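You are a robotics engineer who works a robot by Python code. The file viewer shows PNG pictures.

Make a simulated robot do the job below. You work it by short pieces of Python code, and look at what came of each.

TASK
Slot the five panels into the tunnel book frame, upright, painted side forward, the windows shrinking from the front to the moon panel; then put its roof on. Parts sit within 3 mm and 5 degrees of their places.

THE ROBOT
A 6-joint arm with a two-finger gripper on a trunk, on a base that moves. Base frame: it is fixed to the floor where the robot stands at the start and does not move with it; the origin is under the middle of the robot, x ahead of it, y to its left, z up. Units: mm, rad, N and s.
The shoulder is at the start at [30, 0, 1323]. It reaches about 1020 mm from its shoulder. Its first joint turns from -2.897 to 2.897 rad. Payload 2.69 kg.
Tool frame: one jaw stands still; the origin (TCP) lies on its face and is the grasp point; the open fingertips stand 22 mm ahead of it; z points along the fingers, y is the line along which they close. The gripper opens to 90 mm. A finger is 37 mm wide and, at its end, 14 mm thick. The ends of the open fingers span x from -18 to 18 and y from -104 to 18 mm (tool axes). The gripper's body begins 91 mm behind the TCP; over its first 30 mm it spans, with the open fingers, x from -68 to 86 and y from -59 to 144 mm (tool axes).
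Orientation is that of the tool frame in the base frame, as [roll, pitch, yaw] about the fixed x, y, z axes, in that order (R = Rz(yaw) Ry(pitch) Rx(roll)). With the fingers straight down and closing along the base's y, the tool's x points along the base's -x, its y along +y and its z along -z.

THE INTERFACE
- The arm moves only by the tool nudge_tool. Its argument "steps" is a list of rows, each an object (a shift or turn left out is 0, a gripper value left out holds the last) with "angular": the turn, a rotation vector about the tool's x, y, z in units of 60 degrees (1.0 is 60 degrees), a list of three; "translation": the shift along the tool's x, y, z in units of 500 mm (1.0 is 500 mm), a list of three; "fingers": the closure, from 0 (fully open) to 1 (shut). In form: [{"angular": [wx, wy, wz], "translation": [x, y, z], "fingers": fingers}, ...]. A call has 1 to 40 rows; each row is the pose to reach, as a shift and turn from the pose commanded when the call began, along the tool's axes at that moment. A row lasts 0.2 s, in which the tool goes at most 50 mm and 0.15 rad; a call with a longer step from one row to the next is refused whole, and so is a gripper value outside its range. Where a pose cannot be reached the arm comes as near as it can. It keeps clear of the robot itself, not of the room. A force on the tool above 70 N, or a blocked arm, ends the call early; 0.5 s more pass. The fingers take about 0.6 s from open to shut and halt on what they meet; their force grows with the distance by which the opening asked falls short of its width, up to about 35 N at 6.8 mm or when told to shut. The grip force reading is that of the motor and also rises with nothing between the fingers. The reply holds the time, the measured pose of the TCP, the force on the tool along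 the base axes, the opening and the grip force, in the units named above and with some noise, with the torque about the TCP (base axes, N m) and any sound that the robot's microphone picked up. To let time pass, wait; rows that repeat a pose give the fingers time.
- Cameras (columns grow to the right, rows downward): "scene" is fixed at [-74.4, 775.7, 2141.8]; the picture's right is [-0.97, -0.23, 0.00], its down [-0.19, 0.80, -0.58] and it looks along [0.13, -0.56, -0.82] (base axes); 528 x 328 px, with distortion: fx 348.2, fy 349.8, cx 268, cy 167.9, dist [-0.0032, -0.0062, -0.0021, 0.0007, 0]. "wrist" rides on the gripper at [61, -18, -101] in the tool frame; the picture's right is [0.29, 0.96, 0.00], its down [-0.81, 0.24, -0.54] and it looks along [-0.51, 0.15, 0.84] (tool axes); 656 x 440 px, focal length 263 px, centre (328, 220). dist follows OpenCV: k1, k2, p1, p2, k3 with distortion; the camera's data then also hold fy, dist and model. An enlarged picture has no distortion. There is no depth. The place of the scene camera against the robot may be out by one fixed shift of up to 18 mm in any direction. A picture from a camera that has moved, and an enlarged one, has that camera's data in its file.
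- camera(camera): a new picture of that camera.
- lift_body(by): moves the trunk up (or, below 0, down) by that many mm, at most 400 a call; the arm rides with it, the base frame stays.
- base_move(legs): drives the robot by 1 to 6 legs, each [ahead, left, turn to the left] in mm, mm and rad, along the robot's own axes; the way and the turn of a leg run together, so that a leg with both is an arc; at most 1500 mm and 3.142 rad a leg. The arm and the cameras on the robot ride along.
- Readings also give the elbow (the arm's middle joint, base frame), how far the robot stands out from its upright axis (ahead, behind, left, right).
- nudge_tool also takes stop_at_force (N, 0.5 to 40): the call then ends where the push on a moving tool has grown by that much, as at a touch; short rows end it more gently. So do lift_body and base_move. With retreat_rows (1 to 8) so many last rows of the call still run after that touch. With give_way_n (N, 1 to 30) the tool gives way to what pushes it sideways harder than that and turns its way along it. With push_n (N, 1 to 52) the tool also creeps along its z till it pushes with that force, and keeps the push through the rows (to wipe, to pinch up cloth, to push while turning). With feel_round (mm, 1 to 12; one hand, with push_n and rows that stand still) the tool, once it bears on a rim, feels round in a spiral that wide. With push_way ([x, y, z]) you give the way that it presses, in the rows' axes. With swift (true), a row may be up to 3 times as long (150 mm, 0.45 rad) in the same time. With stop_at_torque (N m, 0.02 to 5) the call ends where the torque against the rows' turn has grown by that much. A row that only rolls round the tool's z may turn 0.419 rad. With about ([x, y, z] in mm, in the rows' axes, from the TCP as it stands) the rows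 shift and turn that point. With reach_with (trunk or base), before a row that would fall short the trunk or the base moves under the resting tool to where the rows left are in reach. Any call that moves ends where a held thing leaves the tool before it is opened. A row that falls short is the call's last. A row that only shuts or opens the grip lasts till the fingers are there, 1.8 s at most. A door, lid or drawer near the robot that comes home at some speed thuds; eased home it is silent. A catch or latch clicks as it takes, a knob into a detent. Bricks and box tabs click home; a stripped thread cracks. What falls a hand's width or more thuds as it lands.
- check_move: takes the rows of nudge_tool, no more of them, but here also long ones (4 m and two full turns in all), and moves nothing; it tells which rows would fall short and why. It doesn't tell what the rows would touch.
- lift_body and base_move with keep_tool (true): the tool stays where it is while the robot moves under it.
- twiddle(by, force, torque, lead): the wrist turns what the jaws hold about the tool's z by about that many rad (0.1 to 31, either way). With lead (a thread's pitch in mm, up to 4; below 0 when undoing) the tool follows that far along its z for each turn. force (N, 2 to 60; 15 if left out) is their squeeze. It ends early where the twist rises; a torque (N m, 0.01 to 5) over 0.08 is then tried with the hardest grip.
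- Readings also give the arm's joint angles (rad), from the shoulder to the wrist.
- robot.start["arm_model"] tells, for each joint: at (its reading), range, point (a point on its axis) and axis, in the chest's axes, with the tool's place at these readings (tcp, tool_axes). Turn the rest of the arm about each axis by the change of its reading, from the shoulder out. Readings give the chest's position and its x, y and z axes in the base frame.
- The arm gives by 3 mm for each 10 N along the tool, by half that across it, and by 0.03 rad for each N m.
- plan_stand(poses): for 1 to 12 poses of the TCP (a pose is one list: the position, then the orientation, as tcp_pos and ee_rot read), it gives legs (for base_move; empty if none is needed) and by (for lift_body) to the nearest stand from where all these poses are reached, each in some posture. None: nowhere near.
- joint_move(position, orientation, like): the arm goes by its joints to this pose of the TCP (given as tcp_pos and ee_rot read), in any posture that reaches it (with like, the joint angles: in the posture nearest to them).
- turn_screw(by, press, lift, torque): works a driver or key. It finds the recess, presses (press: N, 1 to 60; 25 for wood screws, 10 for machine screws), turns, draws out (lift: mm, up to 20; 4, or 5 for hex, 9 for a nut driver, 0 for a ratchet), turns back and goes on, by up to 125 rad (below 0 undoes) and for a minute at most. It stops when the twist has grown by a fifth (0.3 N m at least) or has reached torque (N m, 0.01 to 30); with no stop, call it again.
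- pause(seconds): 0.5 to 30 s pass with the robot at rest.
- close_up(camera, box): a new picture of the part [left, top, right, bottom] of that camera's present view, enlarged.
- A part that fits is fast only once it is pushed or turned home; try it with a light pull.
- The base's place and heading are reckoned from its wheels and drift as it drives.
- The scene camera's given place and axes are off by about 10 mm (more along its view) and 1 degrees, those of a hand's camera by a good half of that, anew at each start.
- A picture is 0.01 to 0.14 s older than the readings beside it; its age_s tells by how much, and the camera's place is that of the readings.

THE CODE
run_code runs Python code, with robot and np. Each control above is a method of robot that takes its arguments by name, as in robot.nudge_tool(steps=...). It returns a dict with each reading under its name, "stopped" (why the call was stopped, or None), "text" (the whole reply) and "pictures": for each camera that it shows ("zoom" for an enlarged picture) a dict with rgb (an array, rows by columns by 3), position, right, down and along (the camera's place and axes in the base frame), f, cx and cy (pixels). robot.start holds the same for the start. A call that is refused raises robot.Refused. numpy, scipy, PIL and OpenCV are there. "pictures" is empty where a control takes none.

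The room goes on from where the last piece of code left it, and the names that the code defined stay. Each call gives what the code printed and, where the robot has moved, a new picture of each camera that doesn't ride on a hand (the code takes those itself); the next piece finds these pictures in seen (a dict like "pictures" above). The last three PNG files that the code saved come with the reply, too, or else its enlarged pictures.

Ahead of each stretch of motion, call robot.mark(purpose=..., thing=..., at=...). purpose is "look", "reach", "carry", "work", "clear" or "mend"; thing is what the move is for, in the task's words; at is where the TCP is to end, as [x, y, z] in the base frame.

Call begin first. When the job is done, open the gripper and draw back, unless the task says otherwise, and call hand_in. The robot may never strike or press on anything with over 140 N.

Request:
begin()

```text
The code runs in /workdir/runs/start0.
time: 0.0
tcp_pos: [371.1, -310.1, 1149.1]
ee_rot: [3.139, -0.002, 3.141]
wrist_force: [0.1, -0.3, -1.0]
ft_torque: [0.01, 0.0, -0.03]
width: 90.1
grip_force: 0.1
joint angles: [0.74, 0.443, 0.0, 2.087, 0.0, 0.611, -0.74]
elbow: [182.7, -144.5, 1673.6]
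trunk travel left (down, up): [-392.0, 148.0]
robot x, y, heading: [-0.3, -1.6, -0.008]
stands out: [453.0, 270.0, 270.0, 417.0]
chest position: [2.9, -2.4, 1322.6]
chest axes: [[1.0, 0.0, -0.0022], [0.0, 1.0, 0.0016], [0.0022, -0.0016, 1.0]]
at 0 s; pictures: scene
```

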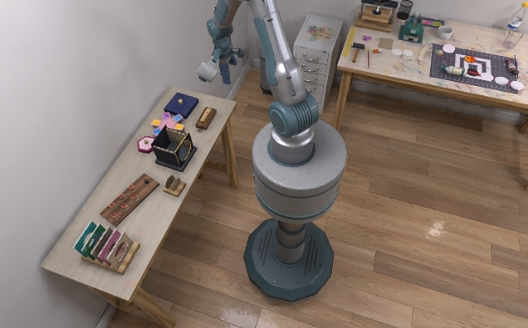

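```python
from PIL import Image
import cv2, json
print(robot.start.keys())
print(robot.start['arm_model'])
s=robot.start['pictures']['scene']
print({k:v for k,v in s.items() if k!='rgb'})
def save(p,name):
    Image.fromarray(np.asarray(p['rgb']).astype(np.uint8)).save(name)
z1=robot.close_up(camera='scene',box=[130,85,230,185])['pictures']['zoom'];save(z1,'z1.png')
z2=robot.close_up(camera='scene',box=[65,205,155,285])['pictures']['zoom'];save(z2,'z2.png')
w=robot.camera(camera='wrist')['pictures']['wrist'];save(w,'w0.png')
print({k:v for k,v in z1.items() if k!='rgb'}, z1['rgb'].shape)
print({k:v for k,v in w.items() if k!='rgb'})
```

```text
dict_keys(['stopped', 'text', 'time', 'tcp_pos', 'ee_rot', 'wrist_force', 'ft_torque', 'width', 'grip_force', 'joint angles', 'elbow', 'trunk travel left (down, up)', 'robot x, y, heading', 'stands out', 'chest position', 'chest axes', 'pictures', 'arm_model'])
{'at': [0.7395, 0.44279, 0.0, 2.08724, 0.00035, 0.61052, -0.74002], 'range': [[-2.86234, 2.86234], [-1.46608, 2.05949], [0.0, 0.0], [0.03491, 2.56563], [-2.86234, 2.86234], [-2.00713, 2.00713], [-3.00197, 3.00197]], 'point': [[27.5, 1.9, -172.4], [27.1, 2.1, 0.7], [65.4, -32.8, 110.8], [181.2, -138.5, 350.8], [256.1, -206.8, 275.7], [364.5, -305.6, 67.7], [364.8, -305.8, -2.3]], 'axis': [[0.0022, -0.0016, -1.0], [0.6739, 0.7388, 0.0003], [0.0, 0.0, 0.0], [0.6739, 0.7388, 0.0003], [0.426, -0.3883, -0.8172], [0.6742, 0.7386, 0.0005], [0.0032, -0.0022, -1.0]], 'slides': [False, False, False, False, False, False, False], 'tcp': [365.3, -306.2, -170.3], 'tool_axes': [[-1.0, -0.0001, -0.0032], [-0.0001, 1.0, -0.0022], [0.0032, -0.0022, -1.0]]}
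{'position': array([ -74.4,  775.7, 2141.8]), 'right': array([-0.9731, -0.2305,  0.    ]), 'down': array([-0.1884,  0.7951, -0.5765]), 'along': array([ 0.1329, -0.5609, -0.8171]), 'f': 348.2, 'cx': 268.0, 'cy': 167.9, 'fy': 349.8, 'dist': array([-0.0032, -0.0062, -0.0021,  0.0007,  0.    ]), 'model': 'radial', 'age_s': 0.113}
{'position': array([ -74.4,  775.7, 2141.8]), 'right': array([-0.9731, -0.2305,  0.    ]), 'down': array([-0.1884,  0.7951, -0.5765]), 'along': array([ 0.1329, -0.5609, -0.8171]), 'f': 1147.4, 'cx': 554.4, 'cy': 271.6, 'age_s': 0.113} (328, 528, 3)
{'position': array([ 307.4, -327. , 1250.5]), 'right': array([-0.288 ,  0.9577,  0.0014]), 'down': array([0.8095, 0.2427, 0.5345]), 'along': array([ 0.5115,  0.155 , -0.8452]), 'f': 262.9, 'cx': 328.0, 'cy': 220.0, 'age_s': 0.109}
at 0 s; pictures: z1.png, z2.png, w0.png
```

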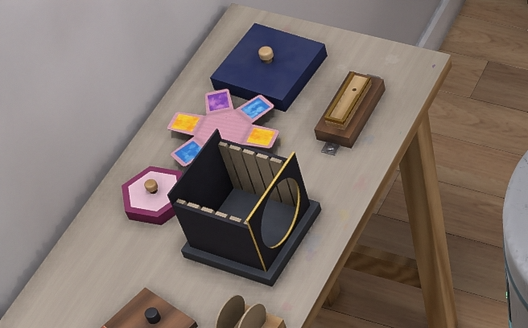

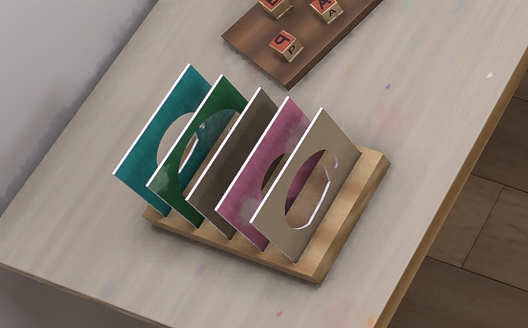

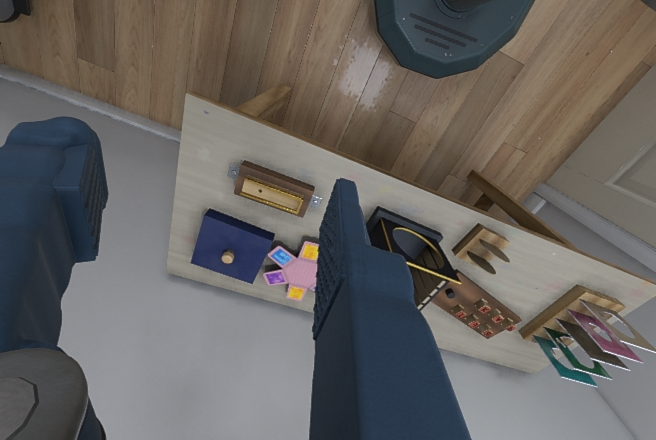

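```python
P={}
def zoom(cam,box,name):
    p=robot.close_up(camera=cam,box=box)['pictures']['zoom'];save(p,name+'.png');P[name]=p;return p
def cam(c,name):
    p=robot.camera(camera=c)['pictures'][c];save(p,name+'.png');P[name]=p;return p
P['z1']=z1;P['z2']=z2;P['w0']=w
zoom('scene',[138,118,222,174],'s_frame')
zoom('scene',[66,216,150,278],'s_rack')
zoom('wrist',[510,275,656,395],'w_rack')
```

```text
at 0 s; pictures: s_frame.png, s_rack.png, w_rack.png
```

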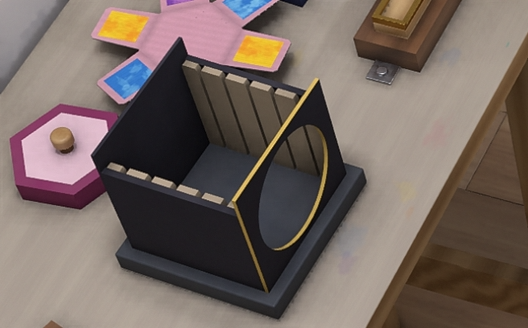

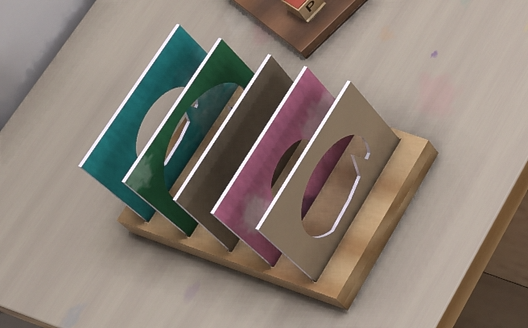

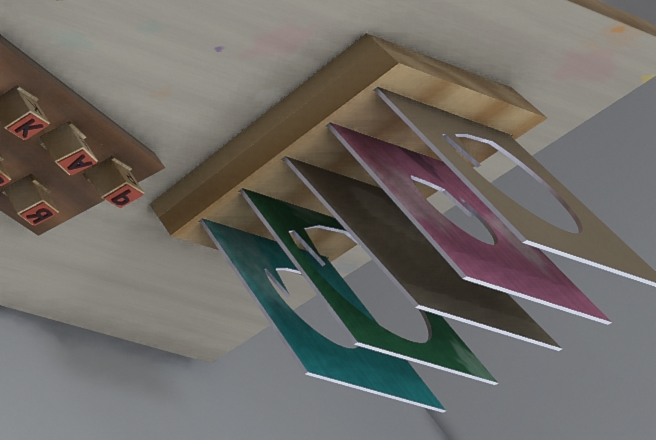

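```python
zoom('wrist',[340,195,500,315],'w_frame')
zoom('wrist',[170,195,310,295],'w_roof')
zoom('scene',[145,82,225,132],'s_roof')
```

```text
at 0 s; pictures: w_frame.png, w_roof.png, s_roof.png
```

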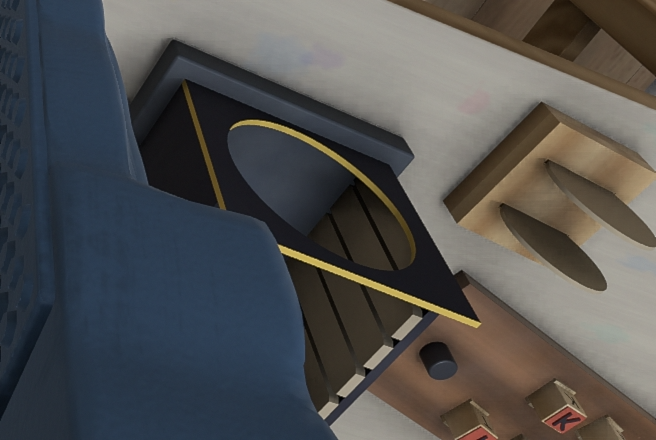

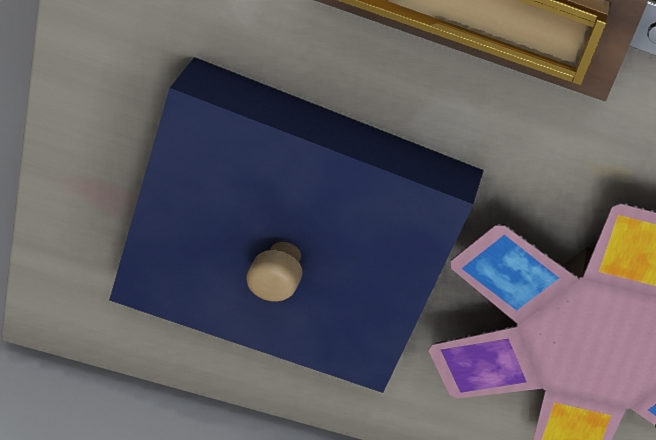

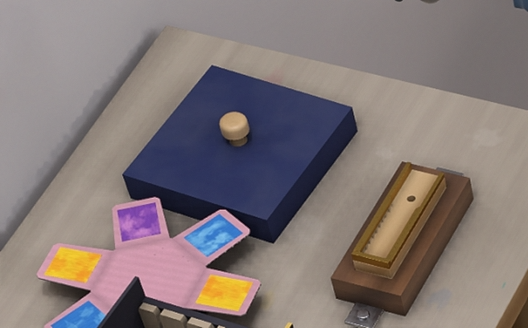

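```python
np.set_printoptions(precision=2,suppress=True,linewidth=160)
def ray(p,u,v):
    d=p['along']+p['right']*(u-p['cx'])/p['f']+p['down']*(v-p['cy'])/p.get('fy',p['f'])
    return np.array(p['position'],float),d/np.linalg.norm(d)
def tri(*obs):
    A=np.zeros((3,3));b=np.zeros(3);rs=[]
    for n,u,v in obs:
        o,d=ray(P[n],u,v);M=np.eye(3)-np.outer(d,d);A+=M;b+=M@o;rs.append((o,d,M))
    x=np.linalg.solve(A,b)
    return x,[round(float(np.linalg.norm(M@(x-o))),1) for o,d,M in rs]
def onz(n,u,v,z):
    o,d=ray(P[n],u,v);return o+d*(z-o[2])/d[2]
def proj(n,X):
    p=P[n] if isinstance(n,str) else n
    q=np.array(X)-p['position'];zz=q@p['along']
    return np.stack([p['cx']+p['f']*(q@p['right'])/zz,p['cy']+p.get('fy',p['f'])*(q@p['down'])/zz],-1)
print('knob',tri(('s_roof',234,122),('w_roof',274,278)))
print('roof c',tri(('s_roof',212,66),('w_roof',110,299)))
print('roof c',tri(('s_roof',353,107),('w_roof',171,88)))
print('roof c',tri(('s_roof',268,221),('w_roof',473,203)))
print('roof c',tri(('s_roof',123,174),('w_roof',384,391)))
for nm,a,b,c,d in [('teal',(178,25),(307,374),(80,165),(444,410)),('green',(220,39),(356,344),(124,181),(496,382)),('moon',(269,55),(417,307),(174,199),(560,348)),('pink',(305,67),(464,278),(211,212),(609,322)),('tan',(348,82),(525,241),None,None)]:
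    print(nm,tri(('s_rack',*a),('w_rack',*b)), tri(('s_rack',*c),('w_rack',*d)) if c else '')
print('frame front top +y',tri(('s_frame',234,204),('w_frame',479,324)))
print('frame front bottom -y',tri(('s_frame',346,172),('w_frame',185,81)))
print('base',tri(('s_frame',364,168),('w_frame',180,52)))
print('rack base',tri(('s_rack',437,153),('w_rack',366,34)))
```

```text
knob (array([ 677.74, -414.29,  862.31]), [2.4, 2.4])
roof c (array([ 730.97, -489.85,  842.72]), [2.7, 2.7])
roof c (array([ 601.01, -466.84,  847.21]), [3.3, 3.3])
roof c (array([ 626.62, -339.1 ,  841.15]), [4.6, 4.6])
roof c (array([ 754.53, -360.01,  841.47]), [3.4, 3.4])
teal (array([731.12, 342.83, 940.22]), [8.6, 8.6]) (array([741.29, 456.1 , 940.85]), [8.4, 8.4])
green (array([695.84, 346.18, 940.05]), [8.5, 8.5]) (array([705.6 , 459.72, 940.66]), [8.4, 8.4])
moon (array([654.93, 349.96, 940.11]), [8.3, 8.3]) (array([664.91, 463.89, 940.8 ]), [8.0, 8.0])
pink (array([625.21, 352.81, 939.93]), [8.2, 8.2]) (array([635.39, 466.69, 940.93]), [7.9, 7.9])
tan (array([589.51, 356.76, 939.81]), [7.8, 7.8]) 
frame front top +y (array([538.14, -32.22, 946.28]), [6.1, 6.1])
frame front bottom -y (array([ 518.29, -158.73,  834.23]), [5.8, 5.8])
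base (array([ 505.29, -166.94,  832.33]), [4.9, 4.9])
rack base (array([564.37, 352.54, 814.91]), [8.4, 8.4])
at 0 s; pictures: none, as the robot has not moved
```

```python
zoom('scene',[170,25,270,90],'s_grip')
zoom('wrist',[230,160,500,440],'w_fix')
zoom('scene',[148,122,204,172],'s_frame2')
```

```text
at 0 s; pictures: s_grip.png, w_fix.png, s_frame2.png
```

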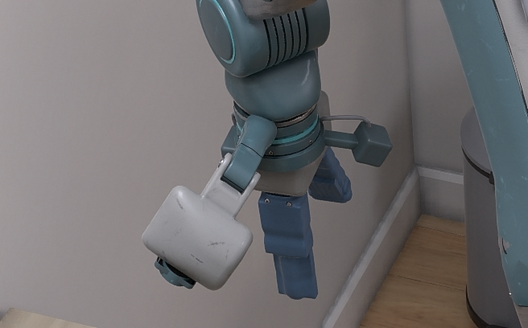

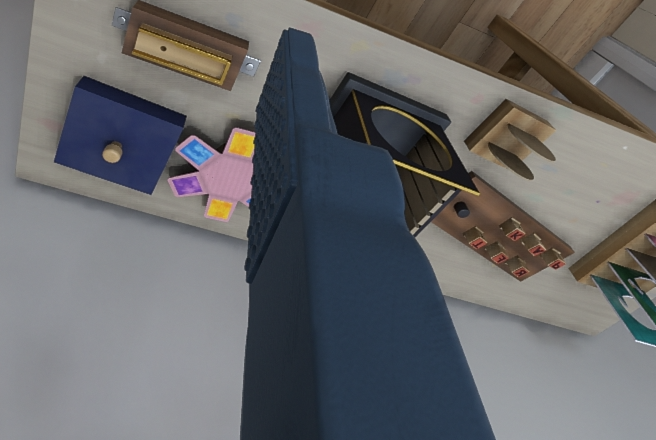

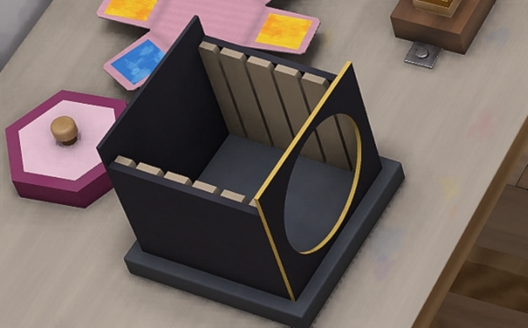

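```python
from scipy.spatial.transform import Rotation as Rot
def Rof(r): return Rot.from_euler('xyz',r['ee_rot']).as_matrix()
S=robot.start
R0=Rof(S);t0=np.array(S['tcp_pos'])
def toolray(n,u,v,R,t):
    o,d=ray(P[n],u,v);return R.T@(o-t),R.T@d
def toolpl(n,u,v,ax,val,R=R0,t=t0):
    o,d=toolray(n,u,v,R,t);return o+d*(val-o[ax])/d[ax]
print(R0.T@(w['position']-t0),R0.T@w['right'],R0.T@w['down'],R0.T@w['along'])
for uv in [(289,28),(284,31),(294,183),(247,280),(257,110)]:
    print(uv,toolpl('w_fix',*uv,1,0))
for uv in [(292,28),(311,34),(335,132),(392,152),(403,222),(440,280),(495,438),(318,438)]:
    print(uv,toolpl('w_fix',*uv,0,8),toolpl('w_fix',*uv,0,12),toolpl('w_fix',*uv,0,18))
print('frame')
for uv in [(349,62),(256,199),(196,15),(97,149)]:
    print(onz('s_frame2',*uv,946))
for uv in [(209,46),(232,53),(259,62),(286,70),(313,79),(125,161),(149,169),(177,178),(204,187),(232,196)]:
    print(onz('s_frame2',*uv,925))
print(robot.plan_stand(poses=[[736,400,1100,np.pi,0,np.pi/2],[736,400,940,np.pi,0,np.pi/2],[678,-414,870,np.pi,0,np.pi/2],[560,-100,1100,np.pi,0,np.pi/2]]))
for uv in [(42,266),(130,301),(236,102),(171,87)]:
    P['s0']=robot.start['pictures']['scene'];print('table',onz('s0',*uv,812))
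print('leg',onz('s0',236,187,0),onz('s0',172,326,0))
```

```text
[  63.89  -16.68 -101.32] [0.29 0.96 0.  ] [-0.81  0.24 -0.54] [-0.51  0.15  0.84]
(289, 28) [24.87  0.   -3.19]
(284, 31) [21.24  0.    2.87]
(294, 183) [ 21.18   0.   -54.78]
(247, 280) [ -6.98   0.   -53.37]
(257, 110) [-5.68  0.    2.4 ]
(292, 28) [ 8.    8.4  40.05] [12.    6.61 29.93] [18.    3.92 14.76]
(311, 34) [ 8.   15.77 39.47] [12.   13.45 29.39] [18.    9.96 14.28]
(335, 132) [  8.    17.02 -19.14] [ 12.    14.6  -25.02] [ 18.    10.99 -33.84]
(392, 152) [  8.    31.94 -21.69] [ 12.    28.46 -27.39] [ 18.    23.24 -35.94]
(403, 222) [  8.    28.14 -44.62] [ 12.    24.94 -48.68] [ 18.    20.12 -54.77]
(440, 280) [  8.    31.82 -56.72] [ 12.    28.35 -59.91] [ 18.    23.14 -64.7 ]
(495, 438) [  8.    31.07 -79.58] [ 12.    27.65 -81.13] [ 18.    22.52 -83.47]
(318, 438) [  8.     6.04 -81.95] [ 12.     4.41 -83.33] [ 18.     1.97 -85.41]
frame
[ 516.08 -158.18  946.  ]
[533.   -31.74 946.  ]
[ 635.74 -174.45  946.  ]
[652.61 -46.84 946.  ]
[ 627.72 -165.89  925.  ]
[ 609.43 -163.51  925.  ]
[ 587.8  -160.05  925.  ]
[ 566.64 -157.48  925.  ]
[ 545.25 -154.06  925.  ]
[642.51 -55.96 925.  ]
[623.86 -53.27 925.  ]
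[602.33 -50.41 925.  ]
[581.58 -47.41 925.  ]
[560.29 -44.59 925.  ]
{'stopped': None, 'text': 'legs: [[225.0, 0.0, 0.0]]\nby: 0.0', 'legs': [[225.0, 0.0, 0.0]], 'by': 0.0, 'pictures': {}}
table [892.48 519.85 812.  ]
table [498.95 561.42 812.  ]
table [ 409.52 -518.47  812.  ]
table [ 796.01 -547.89  812.  ]
leg [ 460.79 -476.96    0.  ] [553.7  501.46   0.  ]
at 0 s; pictures: scene
```

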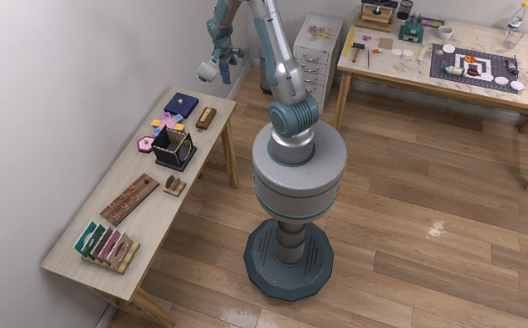

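```python
for i in range(4):
    r=robot.camera(camera='wrist');p=r['pictures']['wrist']
    print(r.keys() if i==0 else '',r.get('tcp_pos'),r.get('ee_rot'),p['position'],p['along'])
print(r['text'])
def rect(n,O,U,V,ur,vr,sc=4):
    us=np.arange(ur[0],ur[1],1/sc);vs=np.arange(vr[1],vr[0],-1/sc)
    X=np.array(O)[None,None]+us[None,:,None]*np.array(U)+vs[:,None,None]*np.array(V)
    uv=proj(n,X).astype(np.float32)
    return cv2.remap(np.asarray(P[n]['rgb']).astype(np.uint8),uv[...,0],uv[...,1],cv2.INTER_CUBIC)
ims=[]
for nm,a,c in [('teal',(178,25),(80,165)),('green',(220,39),(124,181)),('moon',(269,55),(174,199)),('pink',(305,67),(211,212)),('tan',(348,82),(258,229))]:
    A=onz('s_rack',*a,938);C=onz('s_rack',*c,938);U=(A-C)/np.linalg.norm(A-C)
    print(nm,A,C,np.linalg.norm(A-C))
    ims.append(rect('s_rack',(A+C)/2,U,[0,0,1],(-62,62),(-120,5),2))
Image.fromarray(np.hstack(ims)).save('r.png')
```

```text
dict_keys(['stopped', 'text', 'taken', 'pictures']) None None [ 307.4 -327.  1250.5] [ 0.51  0.15 -0.85]
 None None [ 307.4 -327.  1250.5] [ 0.51  0.15 -0.85]
 None None [ 307.4 -327.  1250.5] [ 0.51  0.15 -0.85]
 None None [ 307.4 -327.  1250.5] [ 0.51  0.15 -0.85]
taken
teal [722.57 345.81 938.  ] [733.33 458.45 938.  ] 113.14886679934945
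green [687.28 348.94 938.  ] [697.51 461.9  938.  ] 113.41860115151178
moon [646.67 352.31 938.  ] [657.34 465.66 938.  ] 113.84153306251993
pink [617.02 354.95 938.  ] [628.02 468.2  938.  ] 113.7909936188333
tan [581.69 358.53 938.  ] [590.98 471.72 938.  ] 113.56804145642505
at 0 s; pictures: r.png
```

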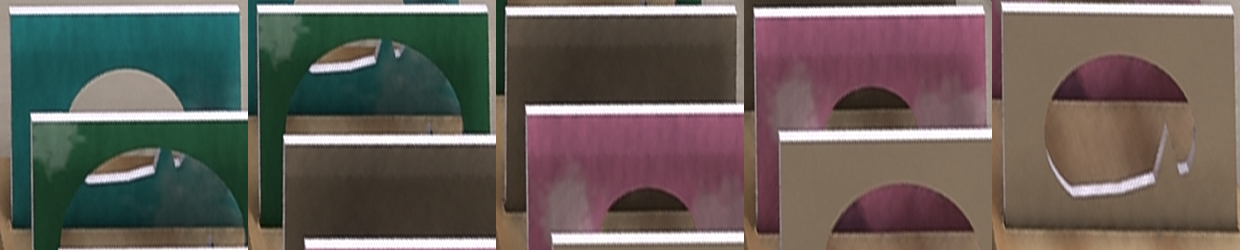

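```python
zoom('scene',[60,270,190,328],'s_wall')
print(onz('s0',112,316,0),onz('s0',106,327,0))
print(onz('w0',0,78,0),onz('w0',170,140,0))
print(robot.plan_stand(poses=[[736,400,1080,np.pi,0,np.pi/2],[736,400,945,np.pi,0,np.pi/2],[678,-414,870,np.pi,0,np.pi/2]]))
print(robot.plan_stand(poses=[[736-160,400,1080,np.pi,0,np.pi/2],[736-160,400,945,np.pi,0,np.pi/2],[678-160,-414,870,np.pi,0,np.pi/2],[550-160,-100,1080,np.pi,0,np.pi/2]]))
```

```text
[912.76 531.49   0.  ] [917.7  593.09   0.  ]
[  784.83 -1616.36     0.  ] [ 850.72 -939.95    0.  ]
{'stopped': None, 'text': 'legs: [[225.0, 0.0, 0.0]]\nby: 0.0', 'legs': [[225.0, 0.0, 0.0]], 'by': 0.0, 'pictures': {}}
{'stopped': None, 'text': 'legs: [[75.0, 0.0, 0.0]]\nby: 0.0', 'legs': [[75.0, 0.0, 0.0]], 'by': 0.0, 'pictures': {}}
at 0 s; pictures: scene, s_wall.png
```

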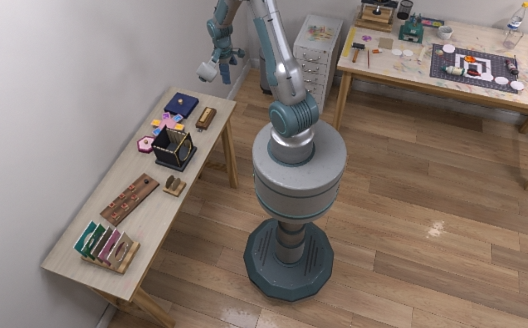

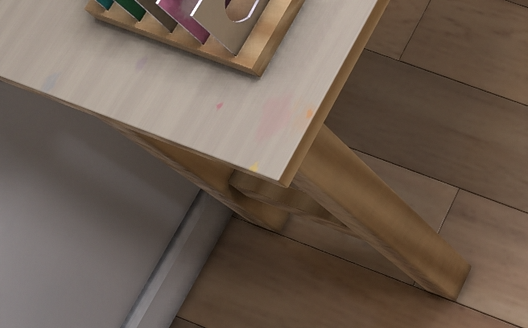

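```python
def Ryaw(yaw): return Rot.from_euler('xyz',[np.pi,0,yaw]).as_matrix()
last=S
def row(p,R,p0,Rr,f=None):
    d={'translation':list(map(float,Rr.T@(np.array(p)-p0)/500)),'angular':list(map(float,Rot.from_matrix(Rr.T@R).as_rotvec()/(np.pi/3)))}
    if f is not None:d['fingers']=float(f)
    return d
for dx in [120,160,190]:
    for nm,p,y in [('teal hi',[736,400,1080],np.pi/2),('teal lo',[736,400,945],np.pi/2),('roof',[678,-414,870],np.pi/2),('fr',[550,-100,1080],np.pi/2)]:
        r=robot.check_move(steps=[row(np.array(p)-[dx,0,0],Ryaw(y),t0,R0)])
        print(dx,nm,r['text'])
```

```text
120 teal hi every row is in reach
120 teal lo every row is in reach
120 roof every row is in reach
120 fr every row is in reach
160 teal hi every row is in reach
160 teal lo every row is in reach
160 roof every row is in reach
160 fr every row is in reach
190 teal hi every row is in reach
190 teal lo every row is in reach
190 roof every row is in reach
190 fr every row is in reach
at 0 s; pictures: scene
```

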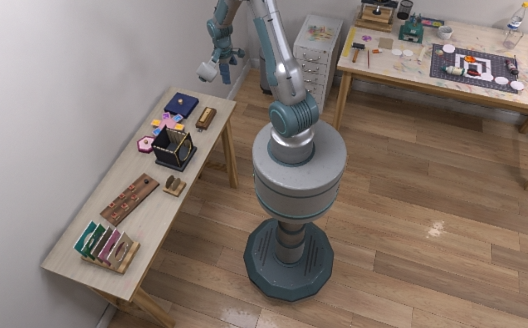

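```python
robot.mark(purpose='reach',thing='moon panel',at=[521,-310,1149])
last=robot.base_move(legs=[[150,0,0]])
print(last['text'])
PO={}
def cam(c,name):
    p=robot.camera(camera=c)['pictures'][c];save(p,name+'.png');P[name]=p;PO[name]=(np.array(last['tcp_pos']),Rof(last));return p
def zoom(c,box,name):
    p=robot.close_up(camera=c,box=[int(round(b)) for b in box])['pictures']['zoom'];save(p,name+'.png');P[name]=p;PO[name]=(np.array(last['tcp_pos']),Rof(last));return p
for n in list(P):PO[n]=(t0,R0)
p=cam('wrist','w1')
print(Rof(last).T@(p['position']-last['tcp_pos']))
```

```text
time: 1.8
tcp_pos: [525.2, -306.5, 1148.9]
ee_rot: [3.14, -0.003, -3.136]
wrist_force: [1.2, 0.0, 0.5]
ft_torque: [-0.03, -0.03, 0.01]
width: 90.1
grip_force: 0.1
joint angles: [0.738, 0.445, 0.0, 2.084, 0.0, 0.613, -0.738]
elbow: [340.4, -140.6, 1670.3]
trunk travel left (down, up): [-392.0, 148.0]
robot x, y, heading: [154.4, 5.7, 0.004]
stands out: [455.0, 270.0, 270.0, 417.0]
chest position: [157.0, -1.4, 1322.7]
chest axes: [[1.0, 0.0045, -0.0027], [-0.0045, 1.0, 0.0016], [0.0027, -0.0016, 1.0]]
[  61.21  -18.6  -101.55]
at 2 s; pictures: scene, w1.png
```

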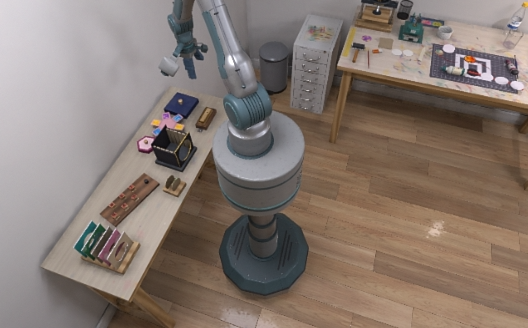

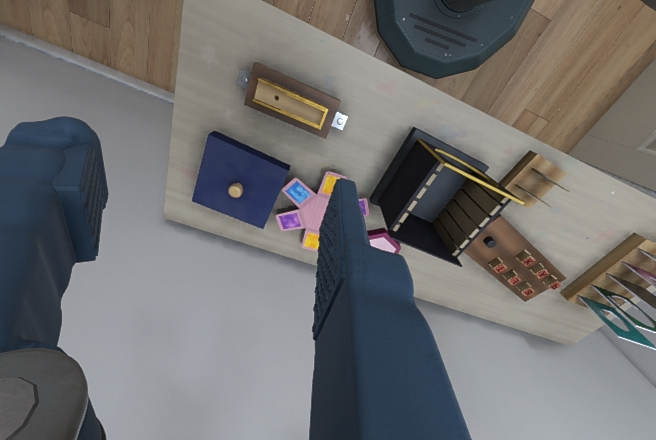

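```python
zoom('wrist',[380,130,535,275],'w1_frame')
zoom('wrist',[170,125,320,232],'w1_roof')
zoom('scene',[130,15,230,85],'s1_grip')
```

```text
at 2 s; pictures: w1_frame.png, w1_roof.png, s1_grip.png
```

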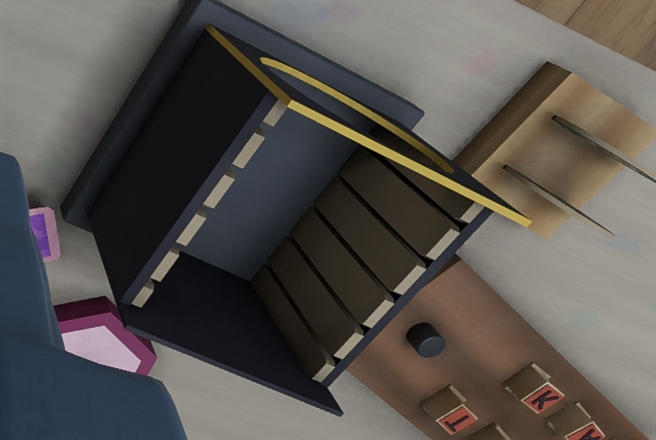

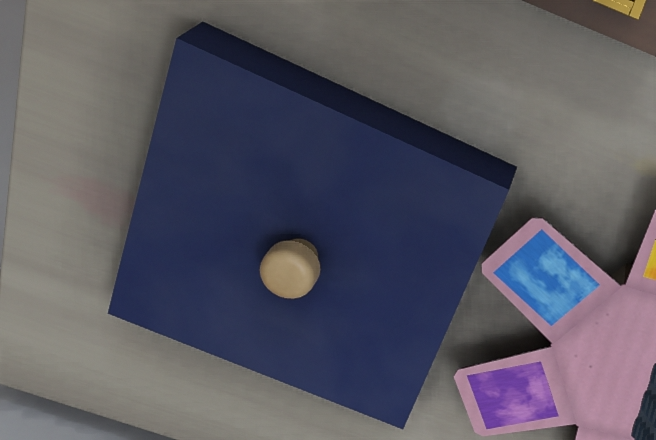

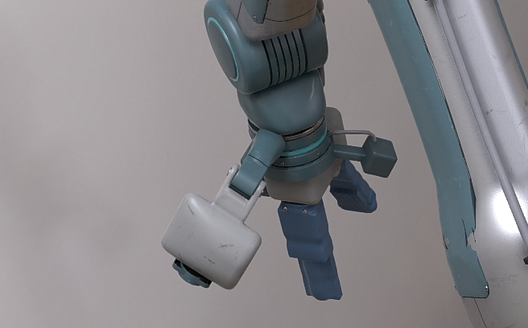

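```python
from scipy.spatial.transform import Slerp
def cur(): return np.array(last['tcp_pos'],float),Rof(last)
def show(r=None):
    r=r or last
    e=np.degrees(r['ee_rot'])
    print('t',r['time'],'p',r['tcp_pos'],'rpy',e,'F',r['wrist_force'],'T',r['ft_torque'],'w',r['width'],'g',r['grip_force'],'stop',r['stopped'])
def yawof(R): return np.arctan2(R[1,0],R[0,0])%(2*np.pi)
def timeparam(cost):
    # cost: cumulative length in units of full rows; eased start and end
    L=cost[-1];n=max(1,int(np.ceil(L)))
    while True:
        k=np.arange(n);v=np.minimum(1,np.minimum((k+1)/2.6,(n-k)/2.6))
        if v.sum()>=L:break
        n+=1
    return np.cumsum(v)/v.sum()*L
def rows_from(ps,Rs,f0=None,f1=None,vmax=46,wmax=0.14,fspan=(0,1)):
    p0,Rr=ps[0],Rs[0].as_matrix()
    dp=np.linalg.norm(np.diff(ps,axis=0),axis=1);da=(Rs[:-1].inv()*Rs[1:]).magnitude()
    cost=np.r_[0,np.cumsum(np.maximum(dp/vmax,da/wmax)+1e-9)]
    ts=np.minimum(timeparam(cost),cost[-1]);sl=Slerp(cost,Rs);out=[]
    for t in ts:
        p=np.array([np.interp(t,cost,ps[:,i]) for i in range(3)])
        f=None
        if f1 is not None:
            a=np.clip((t/cost[-1]-fspan[0])/(fspan[1]-fspan[0]),0,1);f=f1 if f0 is None else f0+(f1-f0)*a
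        out.append(row(p,sl(t).as_matrix(),p0,Rr,f))
    return out
def line_rows(p1,R1,**k):
    p0,Rr=cur();s=np.linspace(0,1,50)
    ps=p0+(np.array(p1)-p0)*s[:,None];Rs=Slerp([0,1],Rot.from_matrix([Rr,R1]))(s)
    return rows_from(ps,Rs,**k)
LOG=[]
def run(rows,**k):
    global last
    last=robot.nudge_tool(steps=rows,**k);LOG.append((rows,last));show();return last
robot.mark(purpose='reach',thing='moon panel',at=[590,-70,1090])
rows=line_rows([590,-70,1090],Ryaw(np.radians(262.4)));print(len(rows))
run(rows)
p=cam('wrist','w2')
print(Rof(last).T@(p['position']-last['tcp_pos']),Rof(last).T@p['along'])
```

```text
12
t 5.4 p [589.8, -70.1, 1091.4] rpy [-179.79   -0.06  -97.69] F [0.4, 0.5, 0.1] T [0.01, 0.05, -0.02] w 90.1 g 0.1 stop None
[  60.03  -17.64 -100.58] [-0.51  0.15  0.84]
at 5 s; pictures: scene, w2.png
```

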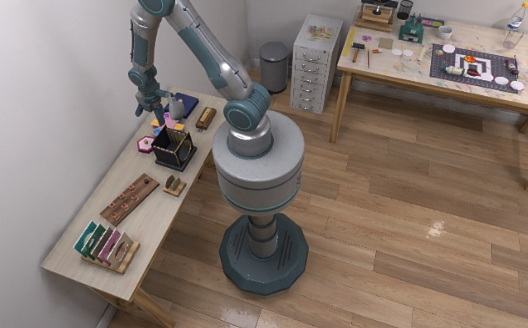

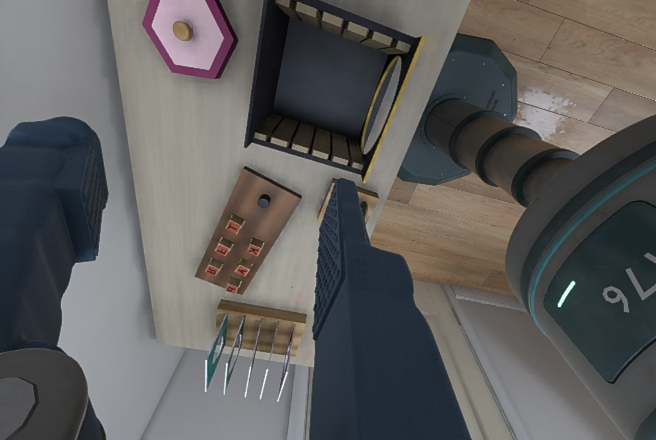

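```python
zoom('wrist',[235,100,385,200],'w2_far')
zoom('wrist',[265,0,430,110],'w2_near')
zoom('wrist',[175,292,345,408],'w2_rack')
```

```text
at 5 s; pictures: w2_far.png, w2_near.png, w2_rack.png
```

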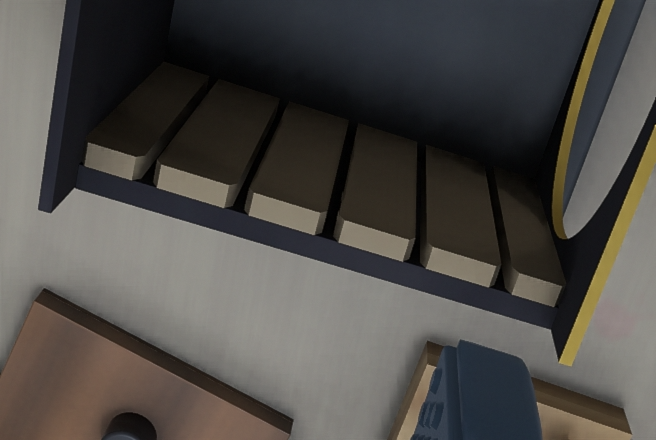

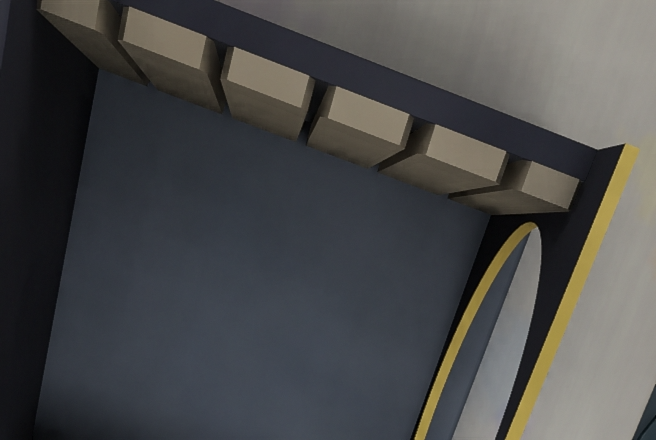

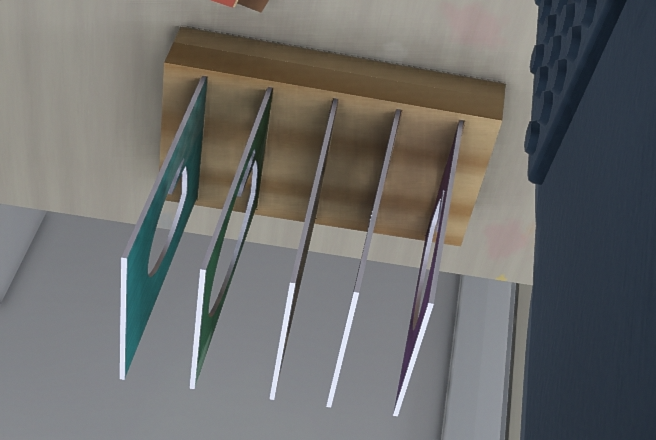

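```python
for nm,b,c,d,e in [('teal',(307,374),(124,259),(444,410),(123,379)),('green',(356,344),(203,270),(496,382),(192,388)),('moon',(417,307),(292,283),(560,348),(272,399)),('pink',(464,278),(356,293),(609,322),(329,407))]:
    print(nm,tri(('w_rack',*b),('w2_rack',*c)),tri(('w_rack',*d),('w2_rack',*e)))
robot.mark(purpose='reach',thing='moon panel',at=[655,400,1030])
run(line_rows([655,400,1030],Ryaw(np.radians(264.8)),f0=0,f1=0.82,fspan=(0,0.8)))
p=cam('wrist','w3')
print(Rof(last).T@(p['position']-last['tcp_pos']),Rof(last).T@p['along'])
```

```text
teal (array([733.82, 333.35, 946.84]), [1.8, 1.8]) (array([744.66, 447.25, 946.17]), [2.2, 2.2])
green (array([699.95, 338.57, 945.76]), [1.7, 1.7]) (array([711.51, 455.17, 944.29]), [2.1, 2.1])
moon (array([660.59, 345.09, 944.48]), [1.6, 1.6]) (array([671.06, 460.38, 943.99]), [1.9, 1.9])
pink (array([631.38, 349.23, 943.91]), [1.3, 1.3]) (array([641.58, 463.43, 944.1 ]), [1.7, 1.7])
t 9.2 p [652.9, 400.3, 1029.4] rpy [179.85  -0.17 -95.23] F [-0.7, -0.2, 0.5] T [0.03, -0.01, 0.02] w 16.4 g 0.0 stop None
[  58.73  -17.53 -102.57] [-0.51  0.16  0.84]
at 9 s; pictures: scene, w3.png
```

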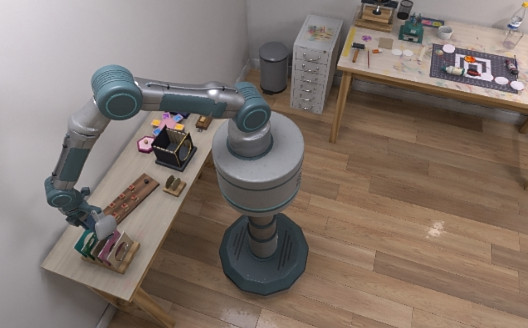

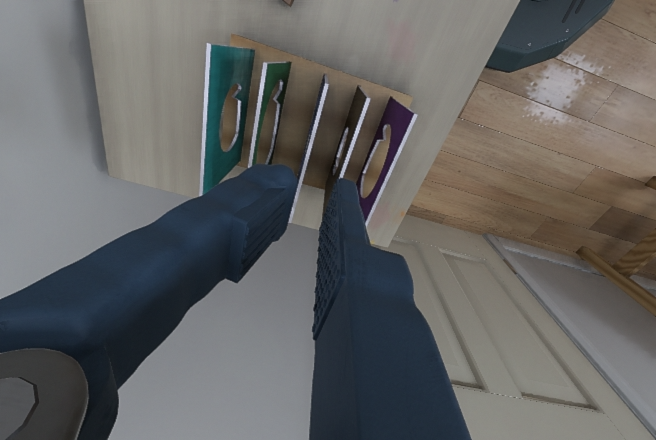

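```python
zoom('wrist',[270,60,430,170],'w3_a')
zoom('wrist',[215,150,415,290],'w3_b')
zoom('wrist',[170,25,340,140],'w3_c')
for n in ['w3','w3_a','w3_b','w3_c']:print(P[n]['position'],P[n]['age_s'],P[n]['f'])
```

```text
[ 665.3  340.5 1132.1] 0.102 262.9
[ 665.3  340.5 1132.1] 0.102 1051.4
[ 665.3  340.5 1132.1] 0.102 826.1
[ 665.3  340.5 1132.1] 0.102 1005.7
at 9 s; pictures: w3_a.png, w3_b.png, w3_c.png
```

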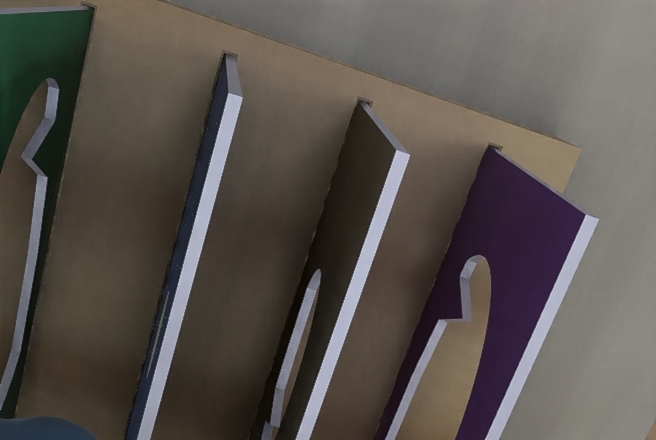

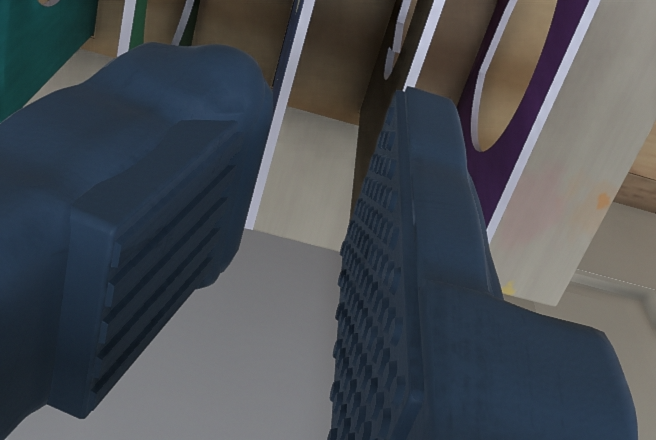

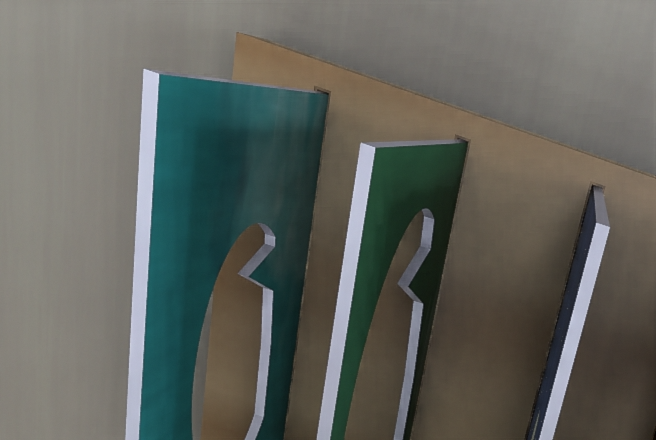

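```python
zoom('scene',[42,185,130,250],'s3_grip')
Image.open('s3_grip.png').resize((1056,656),Image.LANCZOS).save('t.png')
```

```text
at 9 s; pictures: s3_grip.png, t.png
```

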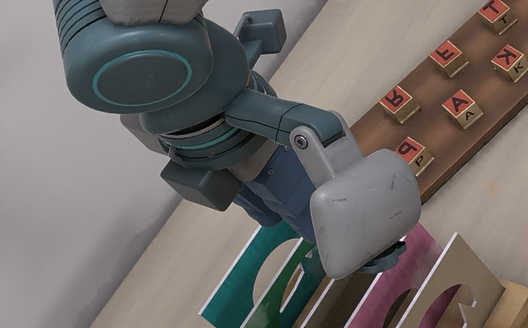

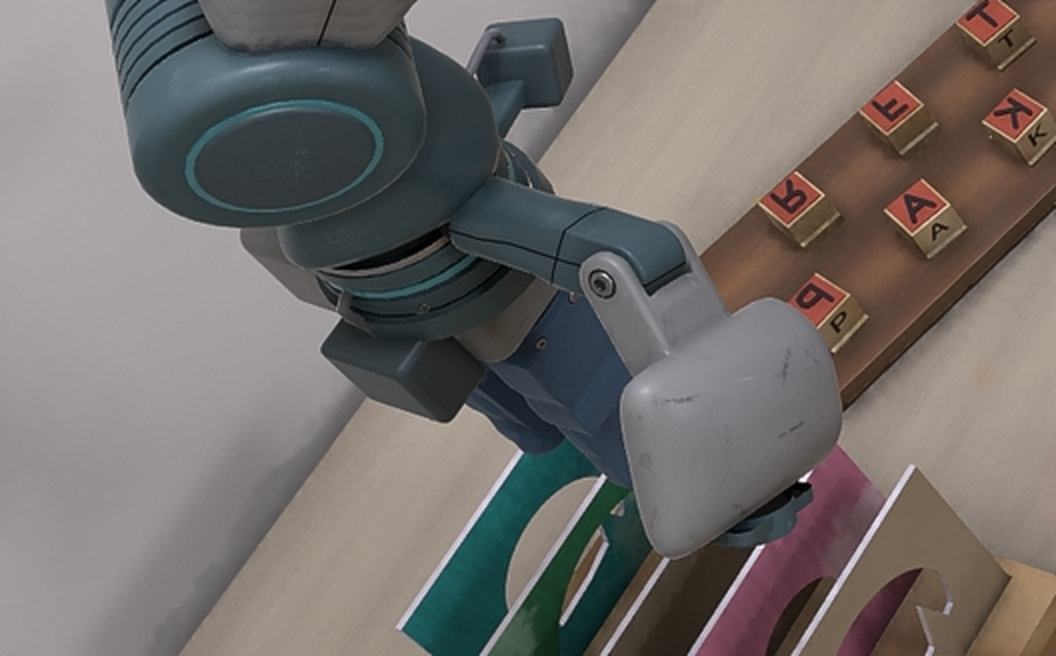

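```python
def crop(n,box,sc,name):
    im=Image.fromarray(np.asarray(P[n]['rgb']).astype(np.uint8)).crop(box).resize(((box[2]-box[0])*sc,(box[3]-box[1])*sc),Image.BICUBIC);im.save(name)
def blob(n,u,v,tol=14):
    im=cv2.GaussianBlur(np.asarray(P[n]['rgb']).astype(np.float32),(0,0),0.7)
    c=im[v-1:v+2,u-1:u+2].mean((0,1));m=(np.abs(im-c).mean(2)<tol).astype(np.uint8)
    m=cv2.morphologyEx(m,cv2.MORPH_OPEN,np.ones((3,3),np.uint8))
    k,lab=cv2.connectedComponents(m,connectivity=4);mm=lab==lab[v,u]
    ys,xs=np.nonzero(mm);return (xs.mean(),ys.mean()),mm
seeds={'w2_far':{'+':[(535,289),(461,267),(375,243),(285,217),(196,187),(110,161)]},
'w2_near':{'-':[(547,185),(465,153),(367,114),(270,76),(165,38),None]},
'w1_frame':{'-':[None,(249,150),(220,191),(192,230),(165,264),(143,293)],'+':[None,(443,243),(410,280),(378,314),(349,344),(324,370)]}}
RIB={};outs=[]
for n,d in seeds.items():
    im=np.clip(np.asarray(P[n]['rgb']).astype(float)*1.6,0,255).astype(np.uint8).copy()
    for sd,l in d.items():
        for i,s_ in enumerate(l):
            if s_ is None:continue
            c,mm=blob(n,*s_,tol=11 if n!='w1_frame' else 22);RIB[(n,sd,i)]=c;print(n,sd,i,np.round(c,1),mm.sum())
            cs,_=cv2.findContours(mm.astype(np.uint8),cv2.RETR_EXTERNAL,cv2.CHAIN_APPROX_NONE);cv2.drawContours(im,cs,-1,(255,0,0),1)
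    Image.fromarray(im).resize((1312,880)).save('o_'+n+'.png')
```

```text
w2_far + 0 [531.1 288.2] 690
w2_far + 1 [460.1 266.8] 1404
w2_far + 2 [373.1 240.5] 1451
w2_far + 3 [283.9 213.6] 1498
w2_far + 4 [192.5 186. ] 1564
w2_far + 5 [109.9 160.8] 866
w2_near - 0 [543.8 182.5] 1176
w2_near - 1 [465.1 152.6] 2331
w2_near - 2 [367.7 115.4] 2432
w2_near - 3 [267.5  77.2] 2550
w2_near - 4 [164.6  37.8] 2624
w1_frame - 1 [248.1 150.4] 415
w1_frame - 2 [218.4 191.2] 374
w1_frame - 3 [190.6 229.6] 342
w1_frame - 4 [164.2 265.8] 311
w1_frame - 5 [142.3 296.1] 194
w1_frame + 1 [442.3 244.1] 324
w1_frame + 2 [409.5 279.5] 297
w1_frame + 3 [378.1 313.4] 274
w1_frame + 4 [348.6 345.3] 251
w1_frame + 5 [323.9 371.8] 152
at 9 s; pictures: o_w2_far.png, o_w2_near.png, o_w1_frame.png
```

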